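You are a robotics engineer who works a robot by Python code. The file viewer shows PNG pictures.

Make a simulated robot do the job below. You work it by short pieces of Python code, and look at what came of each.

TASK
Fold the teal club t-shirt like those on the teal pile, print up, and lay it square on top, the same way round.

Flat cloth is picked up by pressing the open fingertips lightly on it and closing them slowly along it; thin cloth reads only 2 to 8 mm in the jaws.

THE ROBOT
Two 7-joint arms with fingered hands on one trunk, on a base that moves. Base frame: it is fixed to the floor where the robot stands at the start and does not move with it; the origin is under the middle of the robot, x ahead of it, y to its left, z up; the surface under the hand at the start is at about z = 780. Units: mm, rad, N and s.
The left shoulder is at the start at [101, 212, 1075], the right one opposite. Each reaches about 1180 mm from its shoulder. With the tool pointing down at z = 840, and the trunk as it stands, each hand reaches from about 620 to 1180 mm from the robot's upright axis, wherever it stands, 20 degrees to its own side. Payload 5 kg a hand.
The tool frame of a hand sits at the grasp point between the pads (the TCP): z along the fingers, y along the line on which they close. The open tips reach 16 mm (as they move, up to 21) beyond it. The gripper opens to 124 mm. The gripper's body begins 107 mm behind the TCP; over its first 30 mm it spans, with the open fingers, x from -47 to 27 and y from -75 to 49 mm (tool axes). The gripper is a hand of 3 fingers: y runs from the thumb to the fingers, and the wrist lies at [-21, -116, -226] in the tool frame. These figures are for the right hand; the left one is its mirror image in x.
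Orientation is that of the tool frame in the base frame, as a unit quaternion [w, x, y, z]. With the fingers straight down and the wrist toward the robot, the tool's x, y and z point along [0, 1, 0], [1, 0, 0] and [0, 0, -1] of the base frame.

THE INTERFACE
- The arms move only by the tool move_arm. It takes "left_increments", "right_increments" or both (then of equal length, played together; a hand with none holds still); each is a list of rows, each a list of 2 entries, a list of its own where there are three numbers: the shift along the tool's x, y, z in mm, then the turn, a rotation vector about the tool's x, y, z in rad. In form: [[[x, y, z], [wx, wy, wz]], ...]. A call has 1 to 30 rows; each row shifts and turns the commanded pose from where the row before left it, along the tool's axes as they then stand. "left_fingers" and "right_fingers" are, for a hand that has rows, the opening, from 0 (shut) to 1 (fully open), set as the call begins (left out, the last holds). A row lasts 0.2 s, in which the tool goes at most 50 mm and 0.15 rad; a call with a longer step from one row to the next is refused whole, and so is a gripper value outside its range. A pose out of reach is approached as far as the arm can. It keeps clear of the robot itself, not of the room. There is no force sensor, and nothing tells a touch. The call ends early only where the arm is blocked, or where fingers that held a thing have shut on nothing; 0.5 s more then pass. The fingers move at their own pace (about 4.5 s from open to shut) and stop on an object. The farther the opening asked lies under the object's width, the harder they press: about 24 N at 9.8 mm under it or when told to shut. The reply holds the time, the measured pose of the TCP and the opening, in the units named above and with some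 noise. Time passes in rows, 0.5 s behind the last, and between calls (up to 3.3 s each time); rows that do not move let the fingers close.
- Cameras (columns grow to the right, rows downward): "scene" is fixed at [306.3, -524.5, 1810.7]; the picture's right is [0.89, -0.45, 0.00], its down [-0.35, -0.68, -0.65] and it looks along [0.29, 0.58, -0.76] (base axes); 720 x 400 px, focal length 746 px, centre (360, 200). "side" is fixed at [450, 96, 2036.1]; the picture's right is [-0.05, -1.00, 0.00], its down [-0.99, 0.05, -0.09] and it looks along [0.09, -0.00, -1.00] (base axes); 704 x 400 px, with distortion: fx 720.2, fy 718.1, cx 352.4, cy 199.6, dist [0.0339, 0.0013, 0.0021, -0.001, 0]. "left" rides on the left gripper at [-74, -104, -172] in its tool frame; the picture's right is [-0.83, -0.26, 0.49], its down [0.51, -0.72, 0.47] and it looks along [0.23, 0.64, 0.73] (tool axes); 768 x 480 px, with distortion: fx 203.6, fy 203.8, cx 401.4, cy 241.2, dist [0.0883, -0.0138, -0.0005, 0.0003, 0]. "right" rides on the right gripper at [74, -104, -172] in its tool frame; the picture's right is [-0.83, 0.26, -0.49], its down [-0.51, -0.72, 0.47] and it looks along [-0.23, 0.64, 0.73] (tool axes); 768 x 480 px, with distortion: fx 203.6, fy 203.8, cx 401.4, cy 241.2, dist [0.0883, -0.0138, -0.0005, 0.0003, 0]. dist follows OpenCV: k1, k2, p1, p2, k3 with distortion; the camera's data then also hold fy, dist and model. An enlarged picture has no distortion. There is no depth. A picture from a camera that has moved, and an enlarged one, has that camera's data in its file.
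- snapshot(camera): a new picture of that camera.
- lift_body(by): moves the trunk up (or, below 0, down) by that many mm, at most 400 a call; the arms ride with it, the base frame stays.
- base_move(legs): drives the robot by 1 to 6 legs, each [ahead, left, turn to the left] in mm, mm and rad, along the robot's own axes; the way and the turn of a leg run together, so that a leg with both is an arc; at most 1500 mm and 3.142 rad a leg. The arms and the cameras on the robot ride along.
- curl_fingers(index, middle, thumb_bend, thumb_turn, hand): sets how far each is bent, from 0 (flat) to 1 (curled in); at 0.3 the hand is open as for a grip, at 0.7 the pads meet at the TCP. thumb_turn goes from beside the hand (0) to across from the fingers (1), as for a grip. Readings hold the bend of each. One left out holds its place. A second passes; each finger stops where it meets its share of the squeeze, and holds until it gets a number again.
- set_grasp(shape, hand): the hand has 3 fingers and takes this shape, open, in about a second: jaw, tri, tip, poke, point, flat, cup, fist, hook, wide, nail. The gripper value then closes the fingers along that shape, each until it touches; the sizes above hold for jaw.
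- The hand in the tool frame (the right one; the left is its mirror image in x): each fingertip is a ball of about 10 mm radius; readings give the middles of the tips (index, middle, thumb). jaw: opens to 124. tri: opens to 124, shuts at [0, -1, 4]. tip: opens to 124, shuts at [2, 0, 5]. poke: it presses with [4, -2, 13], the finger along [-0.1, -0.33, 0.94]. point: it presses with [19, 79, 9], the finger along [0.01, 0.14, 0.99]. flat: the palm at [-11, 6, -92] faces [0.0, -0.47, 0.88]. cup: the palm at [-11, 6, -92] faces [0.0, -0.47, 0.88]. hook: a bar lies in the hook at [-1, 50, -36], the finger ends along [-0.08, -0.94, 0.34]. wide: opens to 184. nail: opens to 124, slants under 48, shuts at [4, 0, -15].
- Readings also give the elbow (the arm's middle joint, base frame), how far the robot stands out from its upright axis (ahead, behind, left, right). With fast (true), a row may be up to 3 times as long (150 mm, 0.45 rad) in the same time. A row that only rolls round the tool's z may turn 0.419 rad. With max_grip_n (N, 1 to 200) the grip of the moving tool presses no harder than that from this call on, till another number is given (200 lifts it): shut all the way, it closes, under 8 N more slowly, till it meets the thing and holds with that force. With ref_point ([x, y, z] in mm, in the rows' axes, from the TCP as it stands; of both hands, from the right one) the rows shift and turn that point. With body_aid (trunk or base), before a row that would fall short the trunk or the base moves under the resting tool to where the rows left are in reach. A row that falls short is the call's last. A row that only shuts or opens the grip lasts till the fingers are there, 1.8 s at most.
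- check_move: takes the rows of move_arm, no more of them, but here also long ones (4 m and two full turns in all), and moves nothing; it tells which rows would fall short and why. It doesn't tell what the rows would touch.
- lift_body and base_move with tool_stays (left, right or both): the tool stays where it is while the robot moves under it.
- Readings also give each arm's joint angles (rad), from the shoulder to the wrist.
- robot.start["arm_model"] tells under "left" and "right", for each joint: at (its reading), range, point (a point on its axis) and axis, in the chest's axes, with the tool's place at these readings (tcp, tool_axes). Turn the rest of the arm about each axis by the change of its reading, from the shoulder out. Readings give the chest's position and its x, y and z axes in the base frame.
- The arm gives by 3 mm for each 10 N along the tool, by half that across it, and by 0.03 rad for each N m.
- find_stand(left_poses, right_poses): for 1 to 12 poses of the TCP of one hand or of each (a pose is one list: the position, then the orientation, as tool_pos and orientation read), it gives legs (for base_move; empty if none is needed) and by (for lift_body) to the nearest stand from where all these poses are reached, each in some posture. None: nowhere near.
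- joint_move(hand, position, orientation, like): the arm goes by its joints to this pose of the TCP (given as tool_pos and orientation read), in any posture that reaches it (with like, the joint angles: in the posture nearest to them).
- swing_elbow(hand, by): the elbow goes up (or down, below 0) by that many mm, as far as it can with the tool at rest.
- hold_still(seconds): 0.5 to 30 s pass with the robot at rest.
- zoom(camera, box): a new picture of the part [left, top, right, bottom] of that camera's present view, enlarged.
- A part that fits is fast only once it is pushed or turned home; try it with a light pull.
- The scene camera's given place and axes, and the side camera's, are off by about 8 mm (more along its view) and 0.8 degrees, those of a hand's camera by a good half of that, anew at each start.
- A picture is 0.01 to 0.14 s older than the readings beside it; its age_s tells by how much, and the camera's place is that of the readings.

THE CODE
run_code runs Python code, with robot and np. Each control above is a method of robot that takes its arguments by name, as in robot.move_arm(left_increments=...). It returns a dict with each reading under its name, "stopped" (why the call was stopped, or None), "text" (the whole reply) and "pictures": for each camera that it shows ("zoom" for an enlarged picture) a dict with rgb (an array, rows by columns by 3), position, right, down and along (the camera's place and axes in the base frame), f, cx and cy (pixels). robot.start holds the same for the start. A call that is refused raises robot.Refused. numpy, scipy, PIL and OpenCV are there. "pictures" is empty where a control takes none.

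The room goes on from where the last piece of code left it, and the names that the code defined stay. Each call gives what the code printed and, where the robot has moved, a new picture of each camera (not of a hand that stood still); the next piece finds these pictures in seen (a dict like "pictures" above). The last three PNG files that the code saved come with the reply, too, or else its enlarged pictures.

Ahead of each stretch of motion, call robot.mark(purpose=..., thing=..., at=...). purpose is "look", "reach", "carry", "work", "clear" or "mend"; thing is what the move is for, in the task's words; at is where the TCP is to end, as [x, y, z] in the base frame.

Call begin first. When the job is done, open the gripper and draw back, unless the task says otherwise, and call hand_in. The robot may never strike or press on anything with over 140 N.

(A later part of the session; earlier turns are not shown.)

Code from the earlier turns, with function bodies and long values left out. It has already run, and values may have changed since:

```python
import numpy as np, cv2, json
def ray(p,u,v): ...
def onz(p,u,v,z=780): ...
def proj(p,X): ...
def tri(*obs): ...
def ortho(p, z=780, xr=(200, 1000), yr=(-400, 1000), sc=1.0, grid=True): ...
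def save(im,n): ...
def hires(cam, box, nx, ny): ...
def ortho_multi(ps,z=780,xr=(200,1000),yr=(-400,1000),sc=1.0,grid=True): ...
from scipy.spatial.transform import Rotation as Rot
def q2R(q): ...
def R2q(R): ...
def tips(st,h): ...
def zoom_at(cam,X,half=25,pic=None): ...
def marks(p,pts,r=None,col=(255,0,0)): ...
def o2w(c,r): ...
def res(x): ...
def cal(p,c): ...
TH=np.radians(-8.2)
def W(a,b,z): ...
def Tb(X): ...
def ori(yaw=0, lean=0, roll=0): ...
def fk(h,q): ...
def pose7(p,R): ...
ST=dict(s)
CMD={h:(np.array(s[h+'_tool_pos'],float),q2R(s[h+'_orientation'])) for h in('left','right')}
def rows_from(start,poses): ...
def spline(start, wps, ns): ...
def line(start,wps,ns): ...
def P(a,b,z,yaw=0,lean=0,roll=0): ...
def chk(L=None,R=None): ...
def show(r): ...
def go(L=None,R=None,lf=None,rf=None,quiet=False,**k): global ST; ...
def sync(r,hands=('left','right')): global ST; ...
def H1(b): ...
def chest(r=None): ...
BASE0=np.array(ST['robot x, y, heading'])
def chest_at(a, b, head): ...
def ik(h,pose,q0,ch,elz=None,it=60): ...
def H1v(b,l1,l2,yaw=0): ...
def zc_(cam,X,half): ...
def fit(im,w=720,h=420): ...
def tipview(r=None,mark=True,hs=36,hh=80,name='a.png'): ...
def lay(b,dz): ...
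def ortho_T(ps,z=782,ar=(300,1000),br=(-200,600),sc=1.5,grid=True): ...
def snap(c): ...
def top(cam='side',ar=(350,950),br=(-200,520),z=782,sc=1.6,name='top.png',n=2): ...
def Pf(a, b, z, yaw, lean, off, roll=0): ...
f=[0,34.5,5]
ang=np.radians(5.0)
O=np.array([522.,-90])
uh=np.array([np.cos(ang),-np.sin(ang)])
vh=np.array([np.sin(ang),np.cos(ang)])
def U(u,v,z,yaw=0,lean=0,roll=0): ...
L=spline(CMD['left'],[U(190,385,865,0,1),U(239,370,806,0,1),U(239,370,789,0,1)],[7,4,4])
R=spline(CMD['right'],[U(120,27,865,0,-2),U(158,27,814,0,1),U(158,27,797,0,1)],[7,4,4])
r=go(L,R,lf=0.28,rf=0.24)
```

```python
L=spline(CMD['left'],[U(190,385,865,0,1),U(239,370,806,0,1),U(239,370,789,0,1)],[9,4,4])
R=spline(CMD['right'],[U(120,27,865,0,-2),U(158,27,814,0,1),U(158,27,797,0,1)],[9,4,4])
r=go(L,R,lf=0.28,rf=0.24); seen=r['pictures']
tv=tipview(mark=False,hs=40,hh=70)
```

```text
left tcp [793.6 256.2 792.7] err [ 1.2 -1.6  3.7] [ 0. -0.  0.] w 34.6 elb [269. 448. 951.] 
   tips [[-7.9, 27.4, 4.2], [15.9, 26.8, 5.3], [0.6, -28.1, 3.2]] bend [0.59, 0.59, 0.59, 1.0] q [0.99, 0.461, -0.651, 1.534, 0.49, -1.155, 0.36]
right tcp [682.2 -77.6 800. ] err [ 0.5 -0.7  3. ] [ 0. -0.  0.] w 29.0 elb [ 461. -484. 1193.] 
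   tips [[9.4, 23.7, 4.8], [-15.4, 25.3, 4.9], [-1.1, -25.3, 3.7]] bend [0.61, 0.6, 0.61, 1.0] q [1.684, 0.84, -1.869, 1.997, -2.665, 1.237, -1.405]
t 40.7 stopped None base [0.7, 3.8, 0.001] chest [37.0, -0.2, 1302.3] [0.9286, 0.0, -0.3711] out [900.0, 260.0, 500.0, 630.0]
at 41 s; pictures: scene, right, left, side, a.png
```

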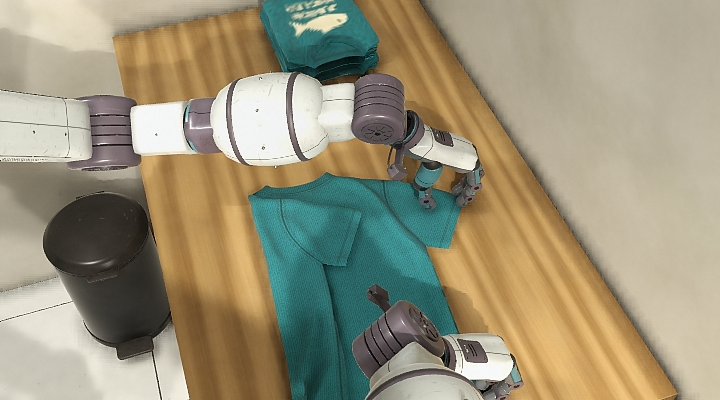

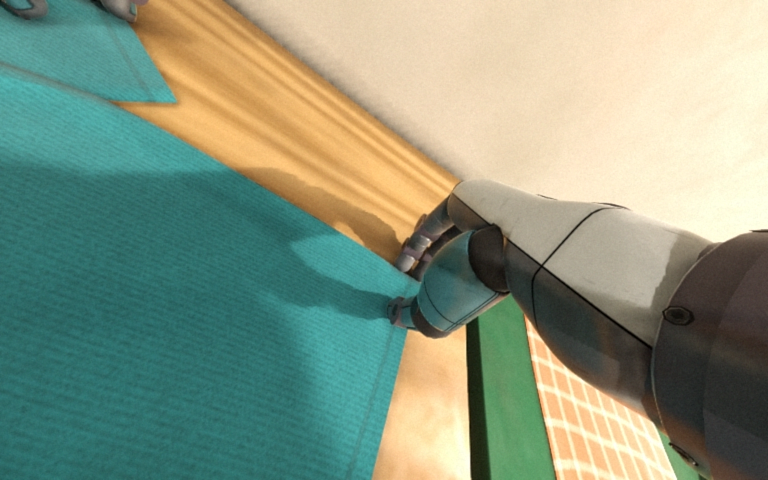

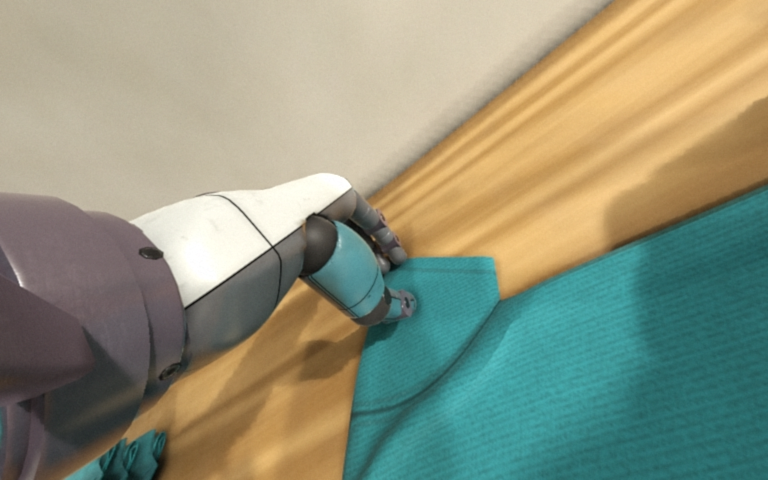

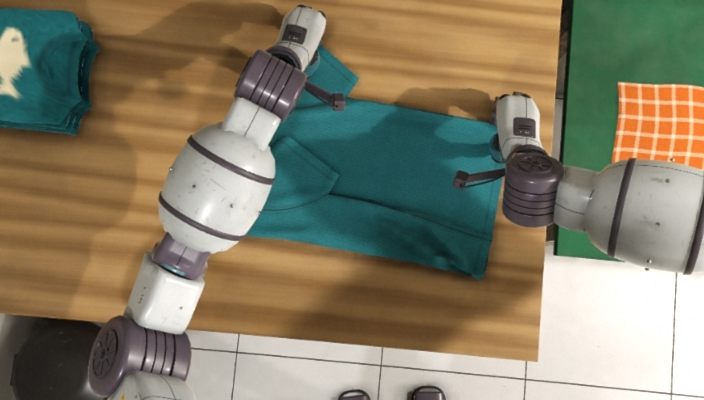

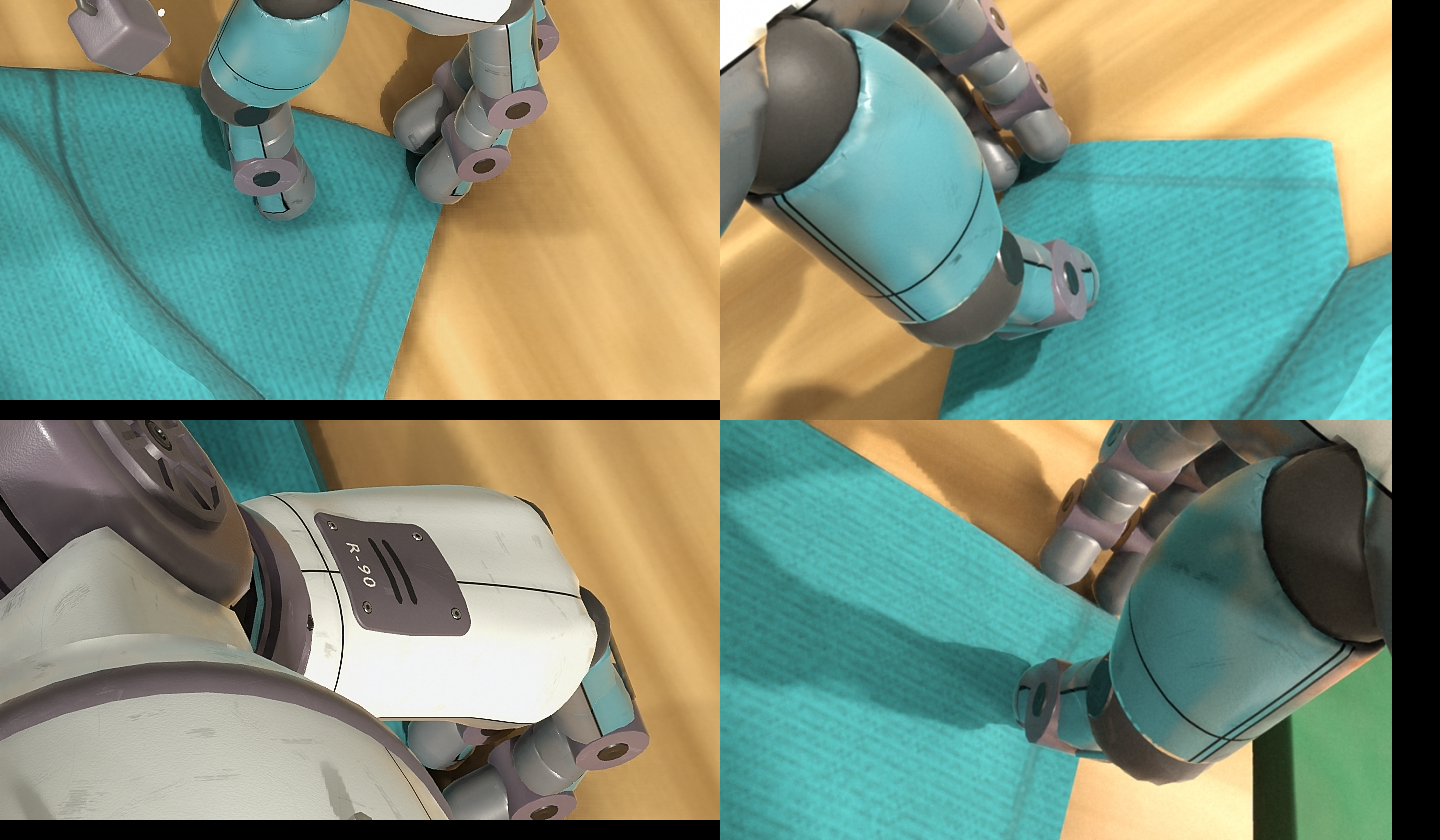

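```python
r=go([U(239,370,788.5,0,1)]*8,[U(158,27,795.5,0,1)]*8,lf=0,rf=0); seen=r['pictures']
tv=tipview(mark=False,hs=40,hh=70)
```

```text
left tcp [793.2 256.8 792.7] err [ 0.9 -1.   4.2] [-0. -0.  0.] w 0.0 elb [269. 451. 953.] 
   tips [[-10.4, 3.2, 4.8], [14.7, 2.1, 3.2], [1.0, -13.0, 3.6]] bend [0.7, 0.72, 0.7, 1.0] q [0.995, 0.468, -0.661, 1.536, 0.496, -1.148, 0.368]
right tcp [681.8 -76.7 799.8] err [0.1 0.1 4.3] [0. 0. 0.] w 0.0 elb [ 461. -484. 1193.] 
   tips [[6.0, 5.7, 5.6], [-14.7, 2.2, 5.2], [-1.1, -12.8, 4.2]] bend [0.7, 0.71, 0.7, 1.0] q [1.686, 0.84, -1.868, 1.997, -2.663, 1.236, -1.405]
t 42.8 stopped None base [0.7, 3.8, 0.001] chest [36.6, -0.2, 1301.4] [0.9283, 0.0, -0.3719] out [880.0, 260.0, 510.0, 630.0]
at 43 s; pictures: scene, right, left, side, a.png
```

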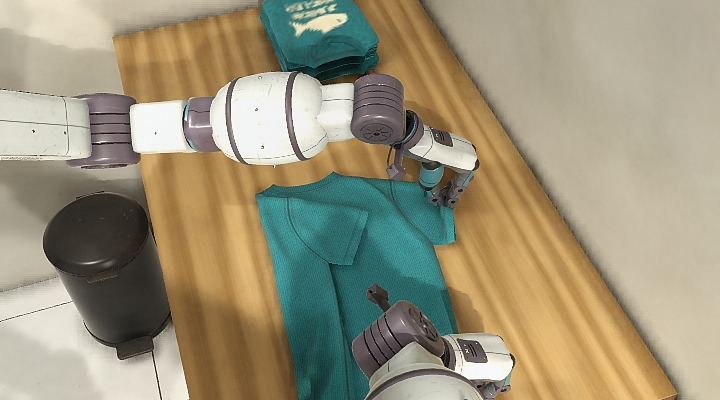

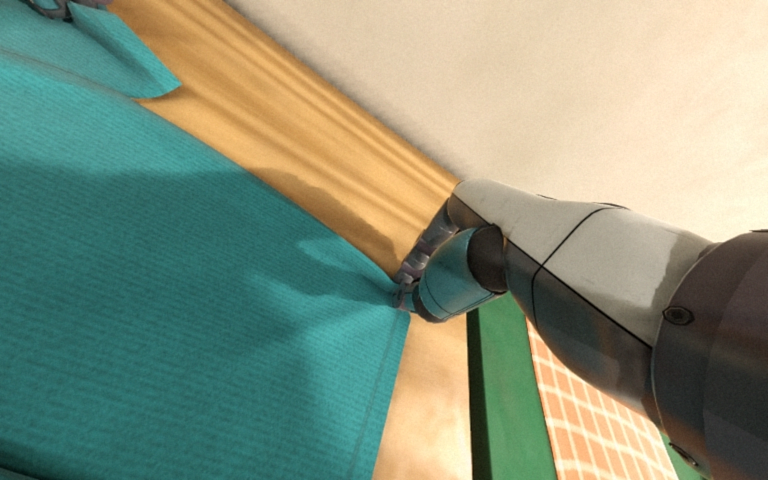

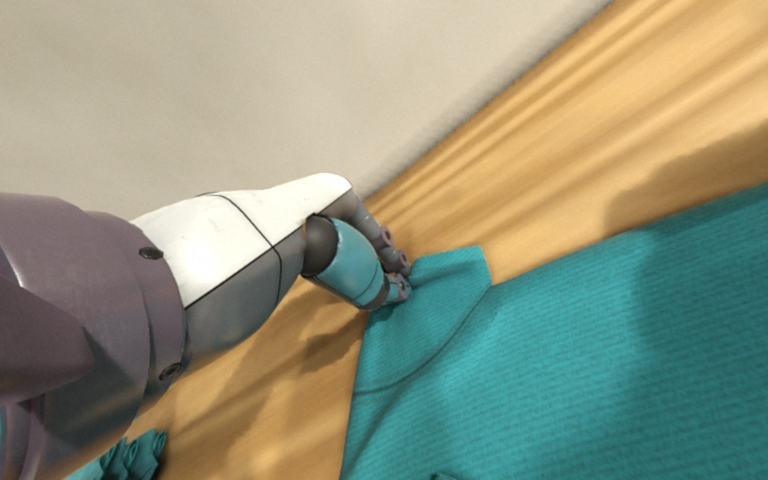

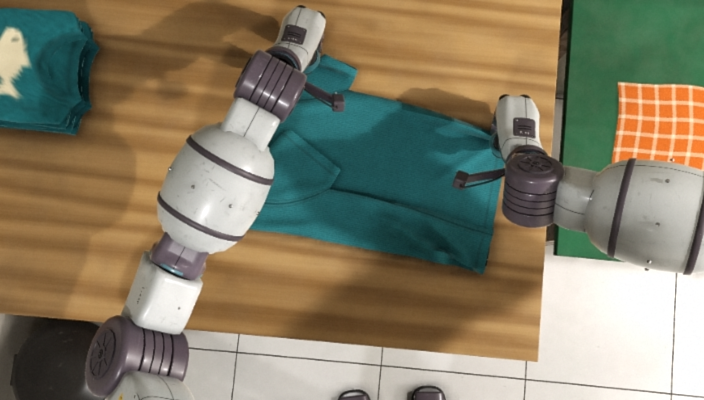

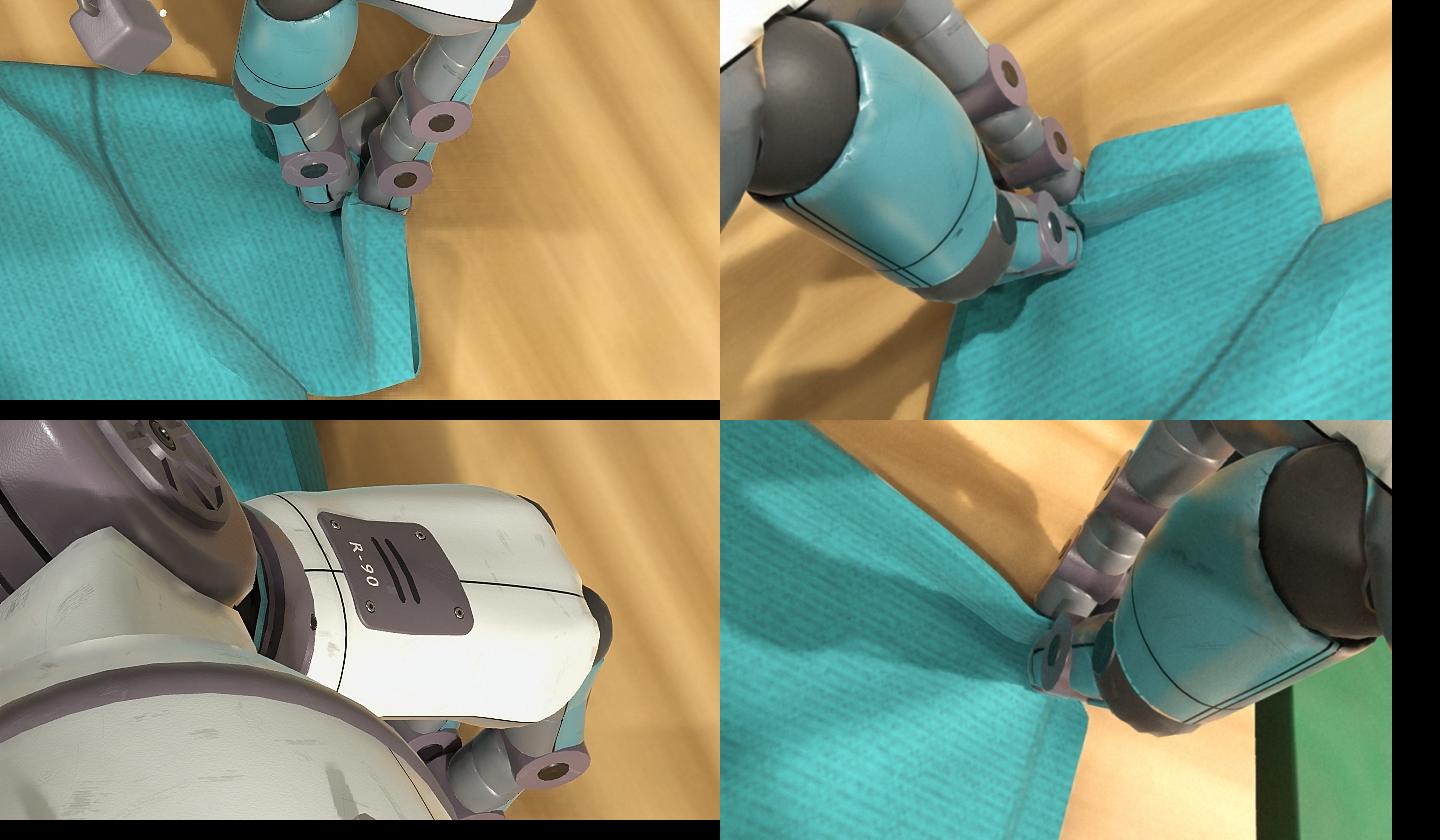

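```python
robot.mark(purpose='work',thing='teal club t-shirt',at=[float(v) for v in U(32,370,816)[0]])
L=spline(CMD['left'],[U(232,370,815,0,1),U(195,370,865,0,3),U(125,370,893,0,6),U(65,370,862,0,10),U(32,370,816,0,14)],[2,3,4,4,4])
R=spline(CMD['right'],[U(156,27,812,0,1),U(146,27,830,0,2),U(122,27,842,0,3),U(103,27,832,0,3),U(95,27,816,0,3)],[2,3,4,4,4])
chk(L,R)
r=go(L,R); seen=r['pictures']
top(); tv=tipview(mark=False,hs=50,hh=100)
```

```text
every row is in reach
left fingertips at the last pose, as now bent (base frame): [[622.0, 177.0, 813.0], [627.0, 203.0, 815.0], [610.0, 193.0, 810.0]]
right fingertips at the last pose, as now bent (base frame): [[610.0, -157.0, 813.0], [602.0, -175.0, 812.0], [590.0, -159.0, 813.0]]
left tcp [586.9 275.8 816.6] err [0.7 0.  0.6] [-0.   -0.01  0.  ] w 0.0 elb [ 50. 544. 943.] 
   tips [[-10.8, 2.6, 4.2], [14.7, 2.1, 3.2], [1.0, -13.0, 3.6]] bend [0.7, 0.72, 0.7, 1.0] q [0.49, 0.764, -0.494, 2.157, 0.267, -1.005, 0.611]
right tcp [620.1 -72.1 817.5] err [ 1.1 -0.7  1.5] [-0.01 -0.   -0.  ] w 0.0 elb [ 450. -496. 1190.] 
   tips [[15.0, -0.6, 4.4], [-17.2, 4.9, 6.2], [-2.9, -5.3, 2.7]] bend [0.71, 0.7, 0.7, 1.0] q [1.669, 0.867, -1.887, 2.169, -2.758, 1.374, -1.314]
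t 46.8 stopped None base [0.7, 3.8, 0.001] chest [38.1, 0.2, 1301.8] [0.9281, -0.0001, -0.3723] out [670.0, 260.0, 630.0, 640.0]
at 47 s; pictures: scene, right, left, side, top.png, a.png
```

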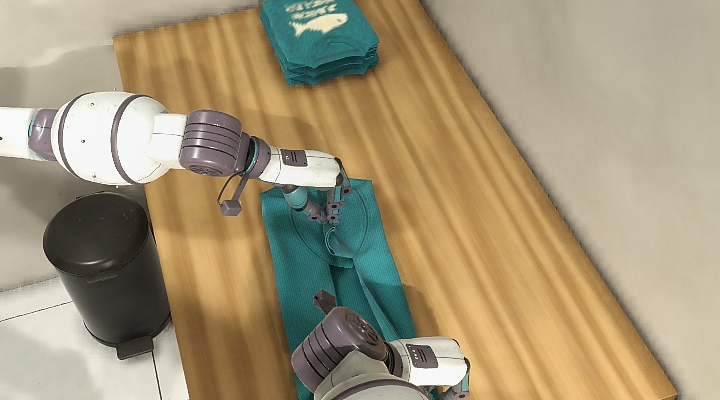

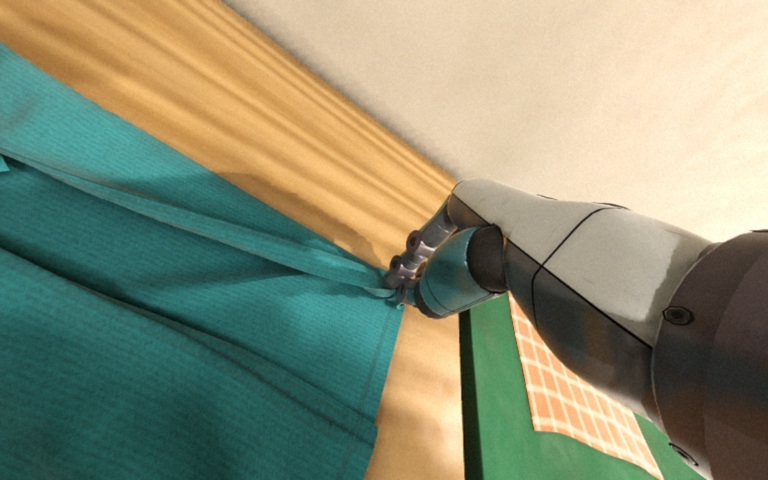

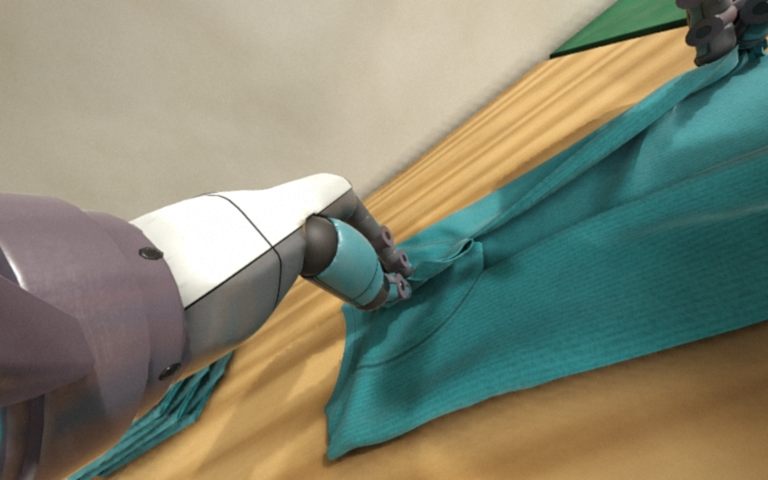

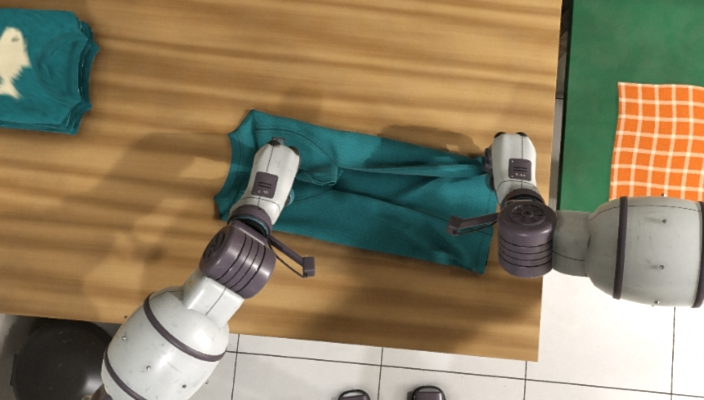

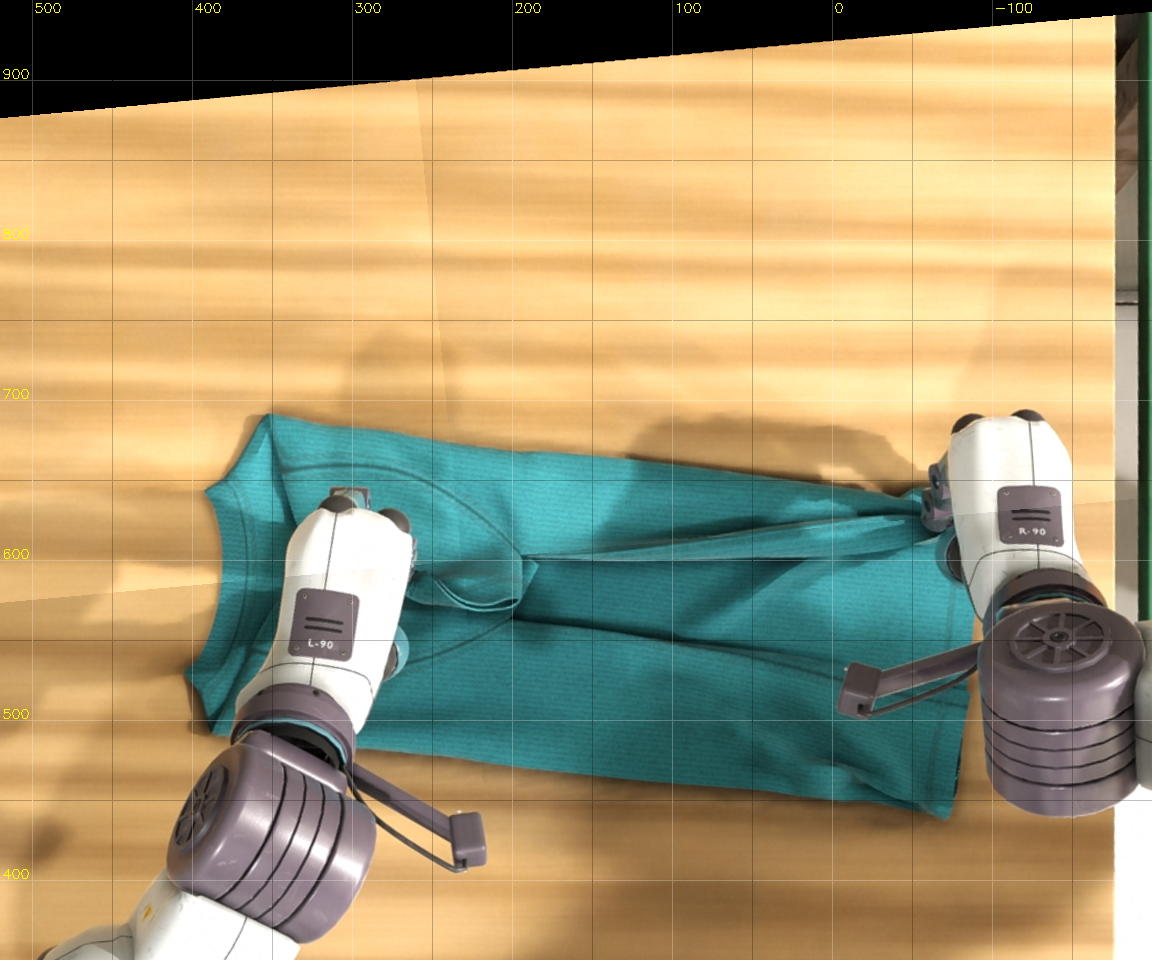

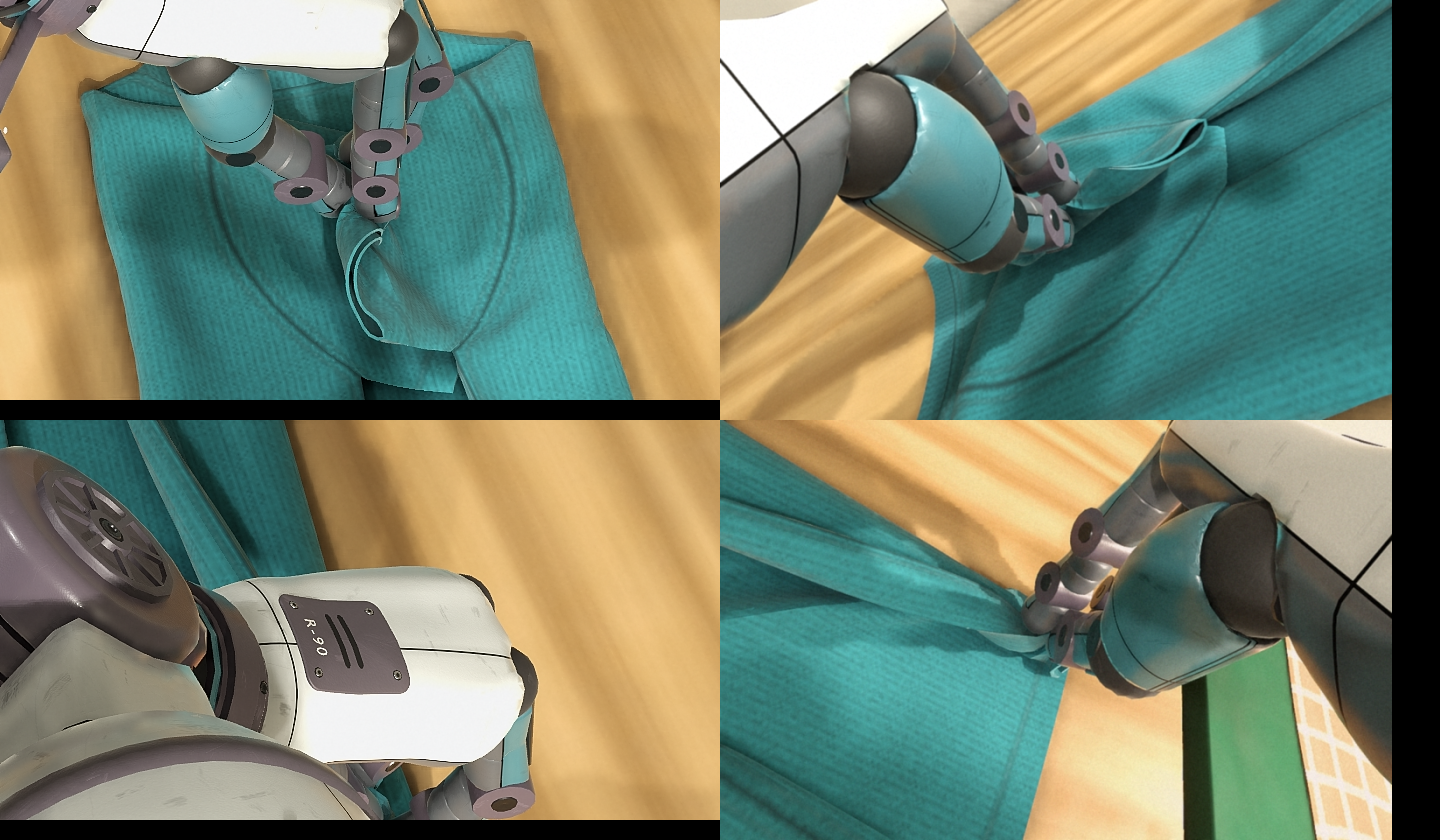

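```python
def Uf(u,v,z,yaw,lean,off):
    ab=O+u*uh+v*vh; return Pf(ab[0],ab[1],z,yaw-np.degrees(ang),lean,off)
robot.mark(purpose='work',thing='teal club t-shirt',at=[float(v) for v in U(0,27,830)[0]])
f=[0,31,5]
L=spline(CMD['left'],[Uf(34,370,813,0,4,f),Uf(-15,370,811,0,-4,f),Uf(-45,370,820,0,-5,f)],[8,4,3])
R=spline(CMD['right'],[Uf(92,30,810,0,-4,f),Uf(55,30,808,0,-8,f),Uf(28,30,816,0,-9,f)],[8,4,3])
chk(L,R)
r=go(L,R,lf=0.35,rf=0.35); seen=r['pictures']
top(); tv=tipview(mark=False,hs=50,hh=100)
```

```text
every row is in reach
left fingertips at the last pose, as now bent (base frame): [[516.0, 203.0, 823.0], [521.0, 228.0, 825.0], [503.0, 218.0, 826.0]]
right fingertips at the last pose, as now bent (base frame): [[512.0, -121.0, 823.0], [510.0, -153.0, 820.0], [503.0, -137.0, 825.0]]
left tcp [480.3 285.3 827.6] err [ 1.2  0.2 -0.1] [-0.01 -0.    0.  ] w 41.3 elb [ 42. 585. 987.] 
   tips [[-9.9, 31.6, 5.1], [14.7, 31.5, 5.0], [0.1, -32.6, 4.4]] bend [0.56, 0.56, 0.57, 1.0] q [0.499, 0.89, -0.501, 2.306, 0.52, -1.339, 0.639]
right tcp [523.7 -61.5 826.4] err [ 0.9 -1.6  0.6] [-0.01 -0.    0.  ] w 43.2 elb [ 449. -499. 1196.] 
   tips [[8.0, 31.5, 5.7], [-15.0, 32.2, 3.4], [0.2, -32.8, 3.6]] bend [0.56, 0.56, 0.57, 1.0] q [1.681, 0.876, -1.89, 2.304, -2.555, 1.431, -1.293]
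t 50.4 stopped None base [0.8, 3.8, 0.001] chest [37.9, 0.1, 1302.7] [0.9288, -0.0001, -0.3707] out [600.0, 260.0, 670.0, 640.0]
at 50 s; pictures: scene, right, left, side, top.png, a.png
```

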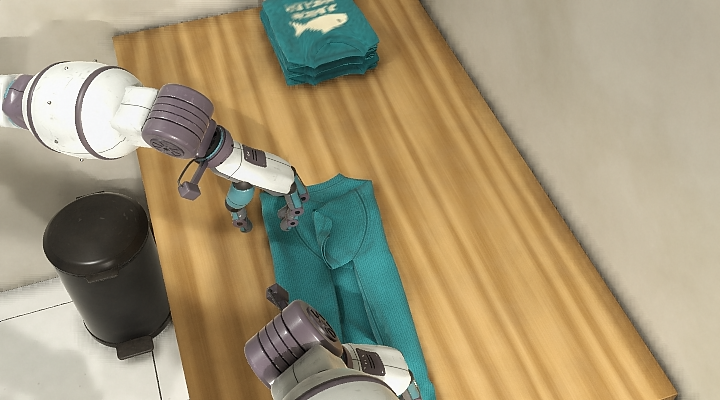

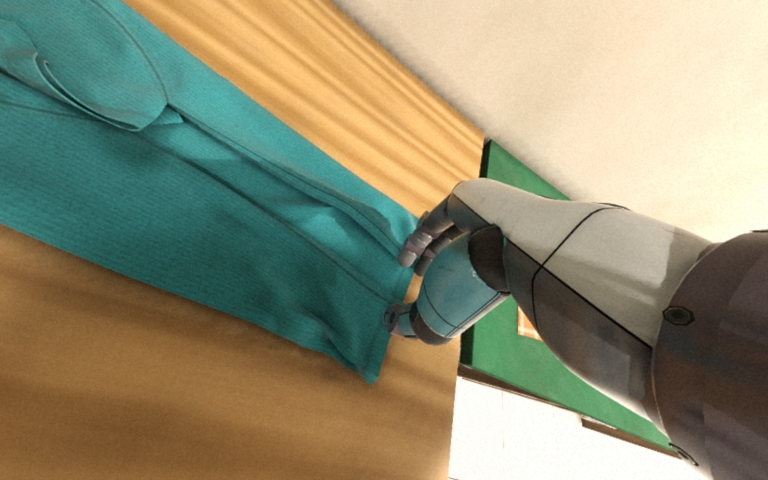

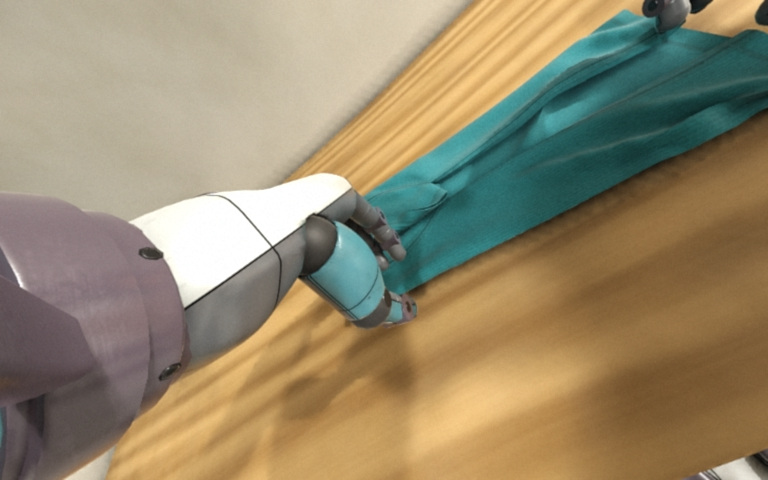

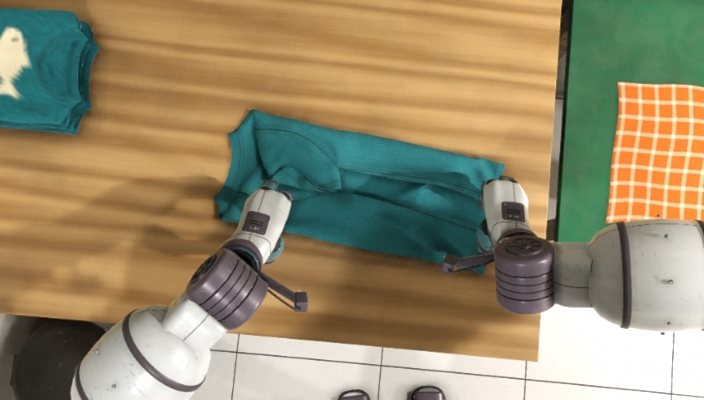

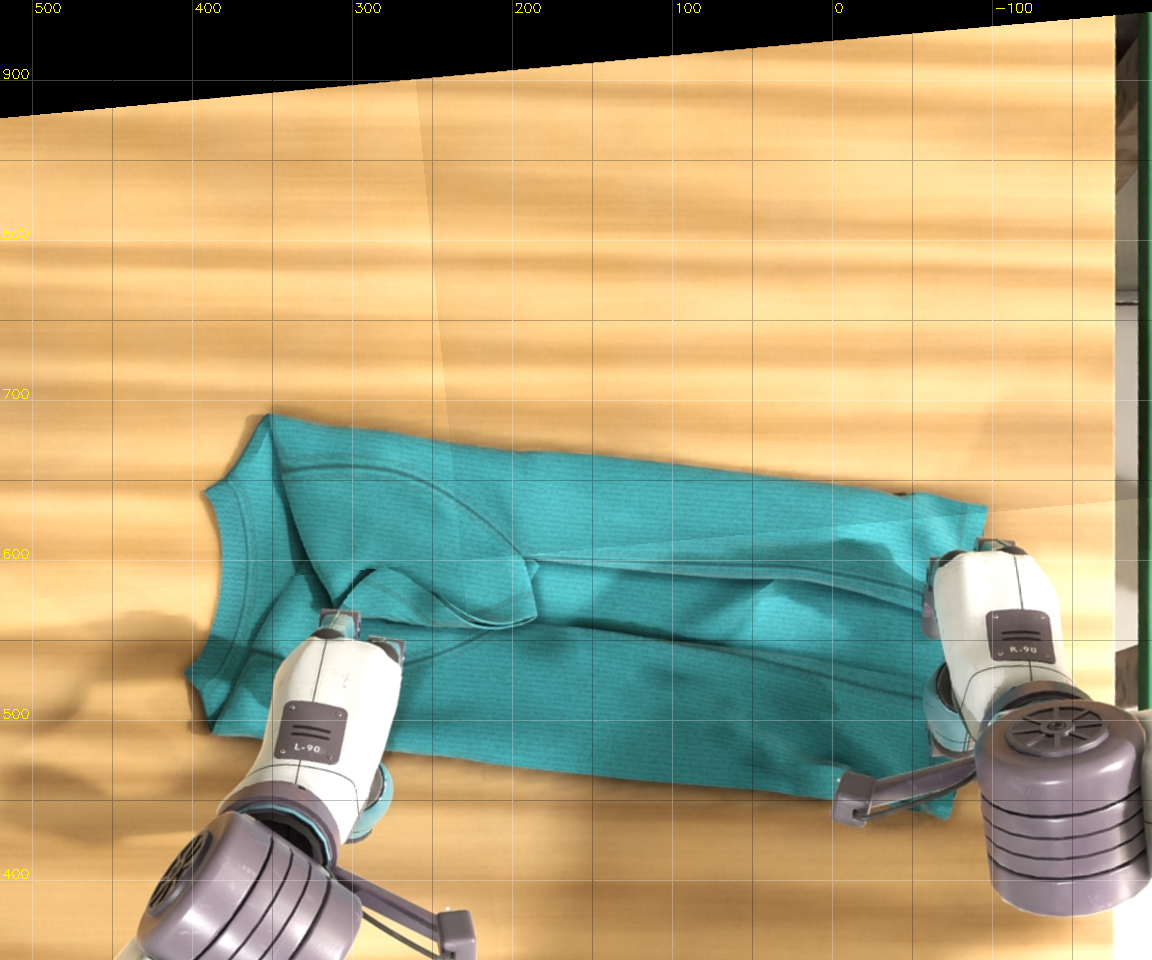

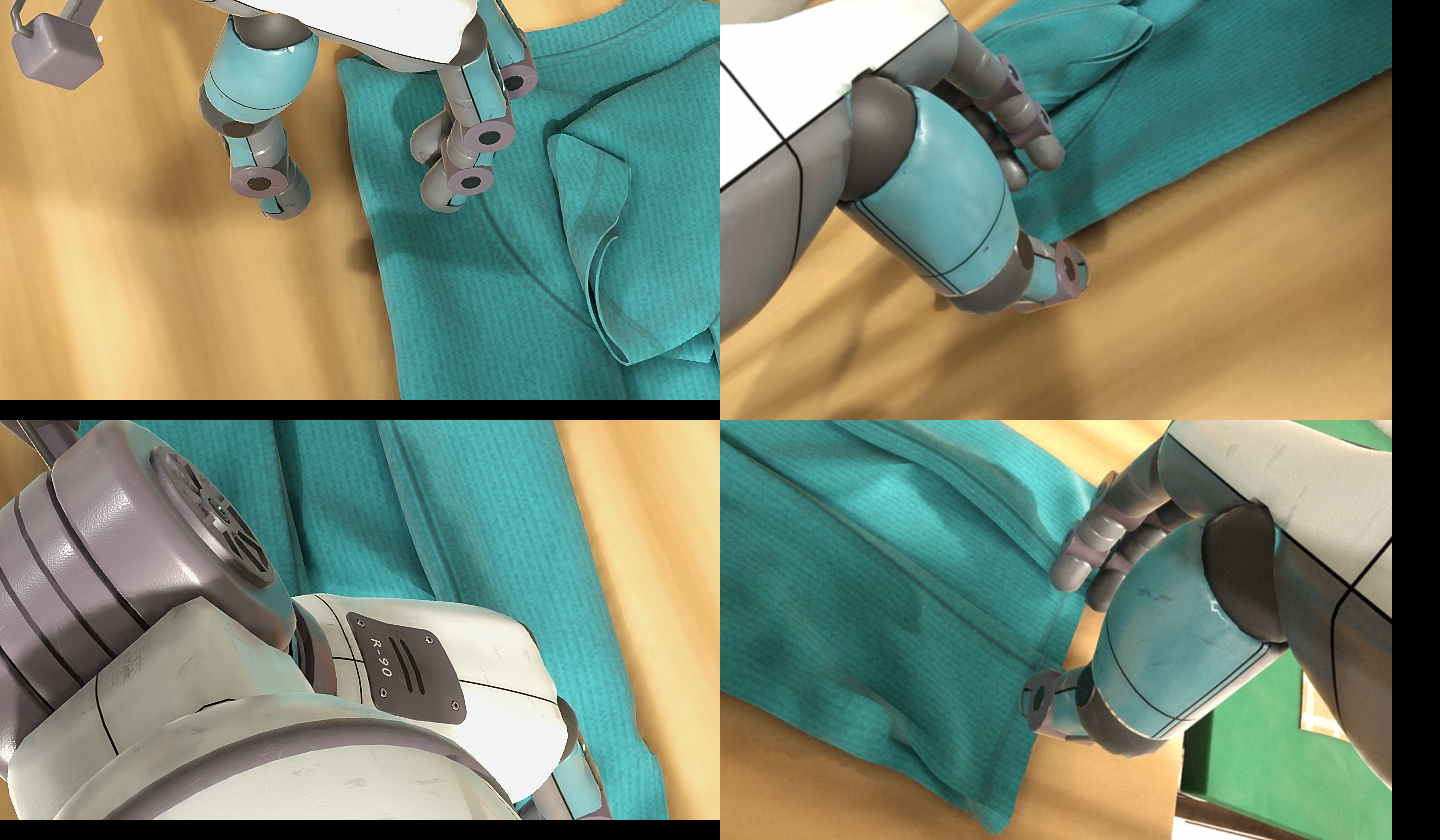

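```python
c=W(575,260,800)
ea=zc_('scene',c,36); eb=zc_('side',c,36); ec=zc_('right',c,70); ed=zc_('left',c,60)
save(np.vstack([np.hstack([fit(ea['rgb'],768,480)*0+np.pad(ea['rgb'],((0,480-ea['rgb'].shape[0]),(0,768-ea['rgb'].shape[1]),(0,0))),np.pad(eb['rgb'],((0,480-eb['rgb'].shape[0]),(0,768-eb['rgb'].shape[1]),(0,0)))]),np.hstack([np.pad(e['rgb'],((0,480-e['rgb'].shape[0]),(0,768-e['rgb'].shape[1]),(0,0))) for e in(ec,ed)])]),'a.png')
def sheet(ps,name='a.png'):
    t=[np.pad(e['rgb'],((0,480-e['rgb'].shape[0]),(0,768-e['rgb'].shape[1]),(0,0))) for e in ps]
    if len(t)%2: t.append(t[0]*0)
    save(np.vstack([np.hstack(t[i:i+2]) for i in range(0,len(t),2)]),name)
```

```text
at 50 s; pictures: a.png
```

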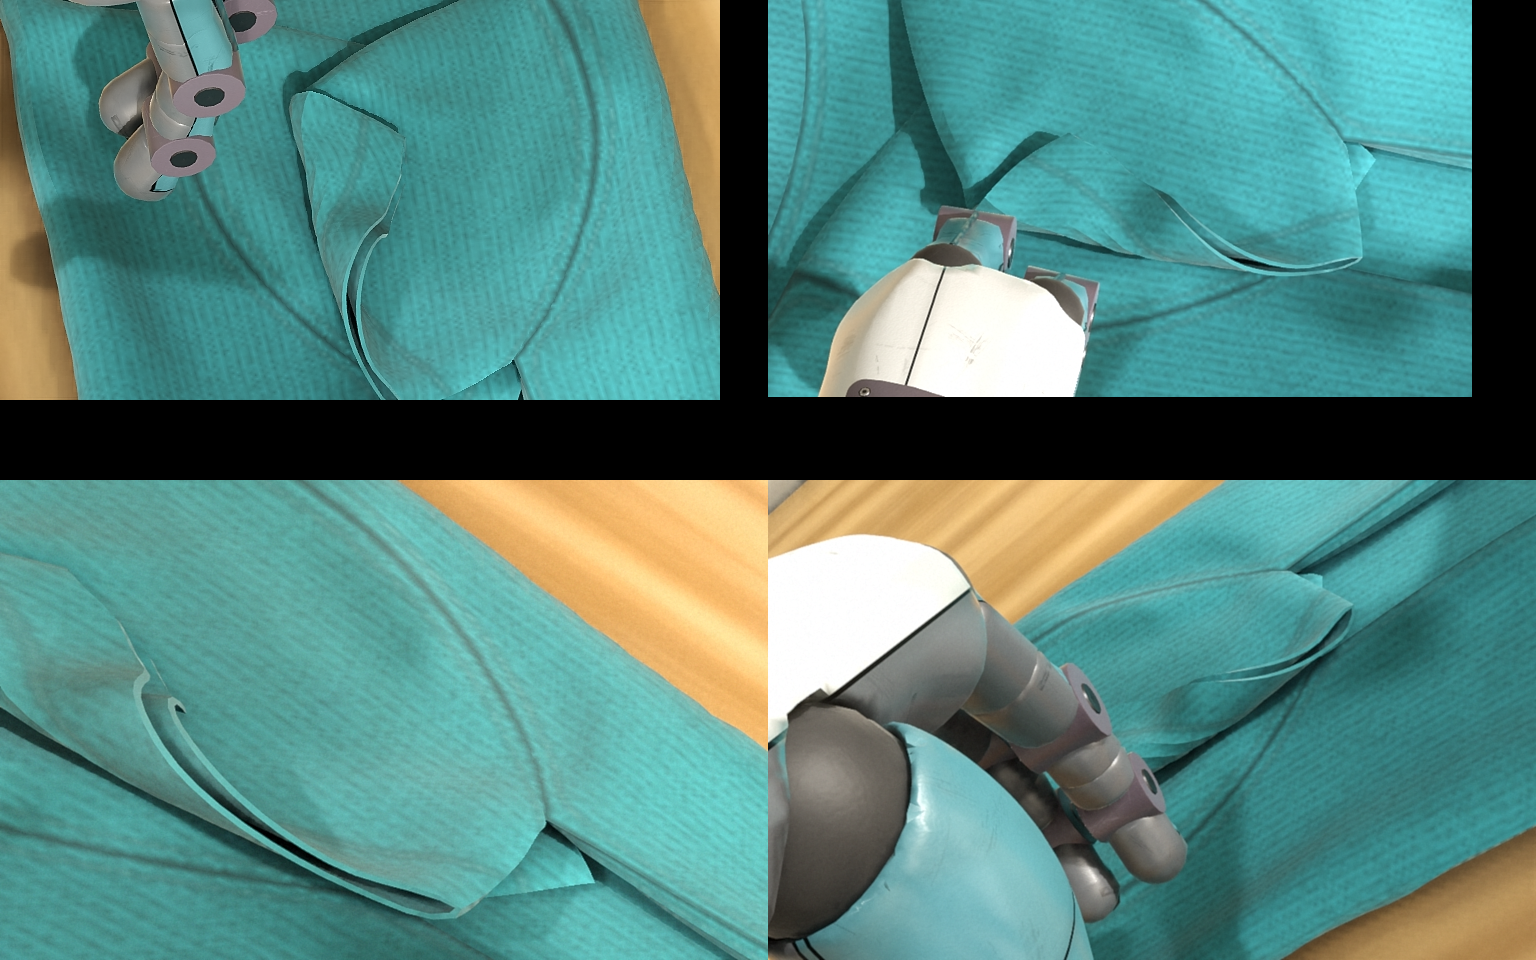

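```python
def T3(*o):
    X,e=tri(*o); print(Tb(X),e); return Tb(X)
T3((ea,404,138),(eb,1073-768,134),(ec,75,570-480))   # tip
T3((ea,514,360),(eb,1345-768,141),(ec,547,821-480))  # armpit
T3((ea,385,222),(eb,1146-768,182),(ec,142,669-480))
T3((eb,1375-768,152),(ec,595,882-480))
T3((ea,305,92),(eb,972-768,205))
T3((eb,1362-768,258),(ec,457,912-480))
```

```text
[594.66 277.58 802.05] [array([4.1, 1.6]), array([ 2. , -2.8]), array([-19.3,  -1.9])]
[600.43 192.81 796.3 ] [array([1.8, 1.2]), array([ 1.4, -1.1]), array([-6.4, -0.5])]
[580.63 252.95 800.81] [array([ 4. , -6.9]), array([3.2, 1. ]), array([-1.8,  9. ])]
[599.21 183.67 783.94] [array([ 0.3, -0.4]), array([-0.9,  0.4])]
[569.84 307.55 799.63] [array([-3.1,  0.9]), array([ 0.6, -3.2])]
[563.86 184.15 799.39] [array([ 1. , -1.6]), array([-3.6,  1.1])]
at 50 s; pictures: none, as the robot has not moved
```

```python
ang=np.radians(6.3); O=np.array([536.,-85]); uh=np.array([np.cos(ang),-np.sin(ang)]); vh=np.array([np.sin(ang),np.cos(ang)])
def H3(u,yaw,lean,z0): return [U(u,25,z0+60,yaw),U(u,25,z0,yaw),U(u,235,z0+215,yaw,lean/2),U(u,440,z0+25,yaw,lean),U(u,480,z0+30,yaw,lean)]
print('X'); chk(H3(-72,-90,15,793),H3(72,90,-25,800))
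print('Y'); chk(H3(72,-90,15,793),H3(-72,90,-25,800))
print('Z'); chk(H3(-72,65,-25,793),H3(72,95,-25,800))
def rel(poses,base):
    # same poses as seen from another stand, mapped to the present one
    Ra=Rot.from_euler('z',np.radians(base[2])+TH).as_matrix(); t=W(base[0],base[1],0)
    c=ST['chest position']; x,y,hd=ST['robot x, y, heading']
    Rb=Rot.from_euler('z',hd-BASE0[2]).as_matrix(); tb=np.array([x-BASE0[0],y-BASE0[1],0])
    return [(tb+Rb@Ra.T@(p-t),Rb@Ra.T@R) for p,R in poses]
for base in[(-100,-100,20),(-120,-200,25),(-150,-100,8)]:
    print('Z',base); chk(rel(H3(-72,65,-25,793),base),rel(H3(72,95,-25,800),base))
```

```text
X
right hand would fall short: row 1, 2, 3, 4, 5 (row 1: joint 3, 7 at its end (1 is at the shoulder); short by 13.0 mm and 0.192 rad; another posture of the arm reaches the last pose; with body_aid the robot looks for a place from which the rows are in reach)
left fingertips at the last pose, as now bent (base frame): [[554.0, 294.0, 827.0], [577.0, 288.0, 827.0], [578.0, 352.0, 811.0]]
right fingertips at the last pose, as now bent (base frame): [[706.0, 313.0, 813.0], [729.0, 308.0, 813.0], [700.0, 255.0, 841.0]]
Y
every row is in reach
left fingertips at the last pose, as now bent (base frame): [[693.0, 257.0, 827.0], [716.0, 251.0, 827.0], [718.0, 315.0, 812.0]]
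right fingertips at the last pose, as now bent (base frame): [[567.0, 348.0, 813.0], [590.0, 344.0, 813.0], [560.0, 291.0, 841.0]]
Z
right hand would fall short: row 1, 2, 3, 4, 5 (row 1: joint 3, 7 at its end (1 is at the shoulder); short by 17.0 mm and 0.297 rad; another posture of the arm reaches the last pose; with body_aid the robot looks for a place from which the rows are in reach)
left fingertips at the last pose, as now bent (base frame): [[594.0, 336.0, 806.0], [576.0, 351.0, 806.0], [550.0, 298.0, 834.0]]
right fingertips at the last pose, as now bent (base frame): [[704.0, 312.0, 813.0], [727.0, 310.0, 813.0], [703.0, 254.0, 841.0]]
Z (-100, -100, 20)
right hand would fall short: row 1, 2, 3, 4, 5 (row 1: joint 3, 7 at its end (1 is at the shoulder); short by 37.0 mm and 0.279 rad; the last pose is in reach with the trunk moved by -50.0 mm; with body_aid the robot looks for a place from which the rows are in reach)
left fingertips at the last pose, as now bent (base frame): [[778.0, 267.0, 806.0], [763.0, 286.0, 806.0], [728.0, 238.0, 834.0]]
right fingertips at the last pose, as now bent (base frame): [[882.0, 222.0, 813.0], [904.0, 215.0, 814.0], [868.0, 165.0, 841.0]]
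Z (-120, -200, 25)
right hand would fall short: row 1, 2, 3, 4, 5 (row 1: joint 7 at its end (1 is at the shoulder); short by 37.0 mm and 0.244 rad; no clear posture reaches the last pose from here; it does with the base 100.0 mm ahead and 0.0 to the left and the trunk moved by -300.0; with body_aid the robot looks for a place from which the rows are in reach)
left fingertips at the last pose, as now bent (base frame): [[859.0, 280.0, 806.0], [846.0, 300.0, 806.0], [806.0, 256.0, 834.0]]
right fingertips at the last pose, as now bent (base frame): [[958.0, 227.0, 814.0], [979.0, 218.0, 814.0], [940.0, 172.0, 842.0]]
Z (-150, -100, 8)
left hand would fall short: row 3 (row 3: joint 2, 6 at its end (1 is at the shoulder); short by 11.0 mm and 0.017 rad; another posture of the arm reaches the last pose; with body_aid the robot looks for a place from which the rows are in reach)
right hand would fall short: row 1, 2, 3, 4, 5 (row 1: joint 7 at its end (1 is at the shoulder); short by 67.0 mm and 0.436 rad; no clear posture reaches the last pose from here; it does with the base 141.0 mm ahead and 141.0 to the left; with body_aid the robot looks for a place from which the rows are in reach)
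left fingertips at the last pose, as now bent (base frame): [[756.0, 416.0, 806.0], [737.0, 431.0, 806.0], [712.0, 377.0, 834.0]]
right fingertips at the last pose, as now bent (base frame): [[865.0, 394.0, 813.0], [888.0, 391.0, 814.0], [864.0, 335.0, 841.0]]
at 50 s; pictures: scene, side
```

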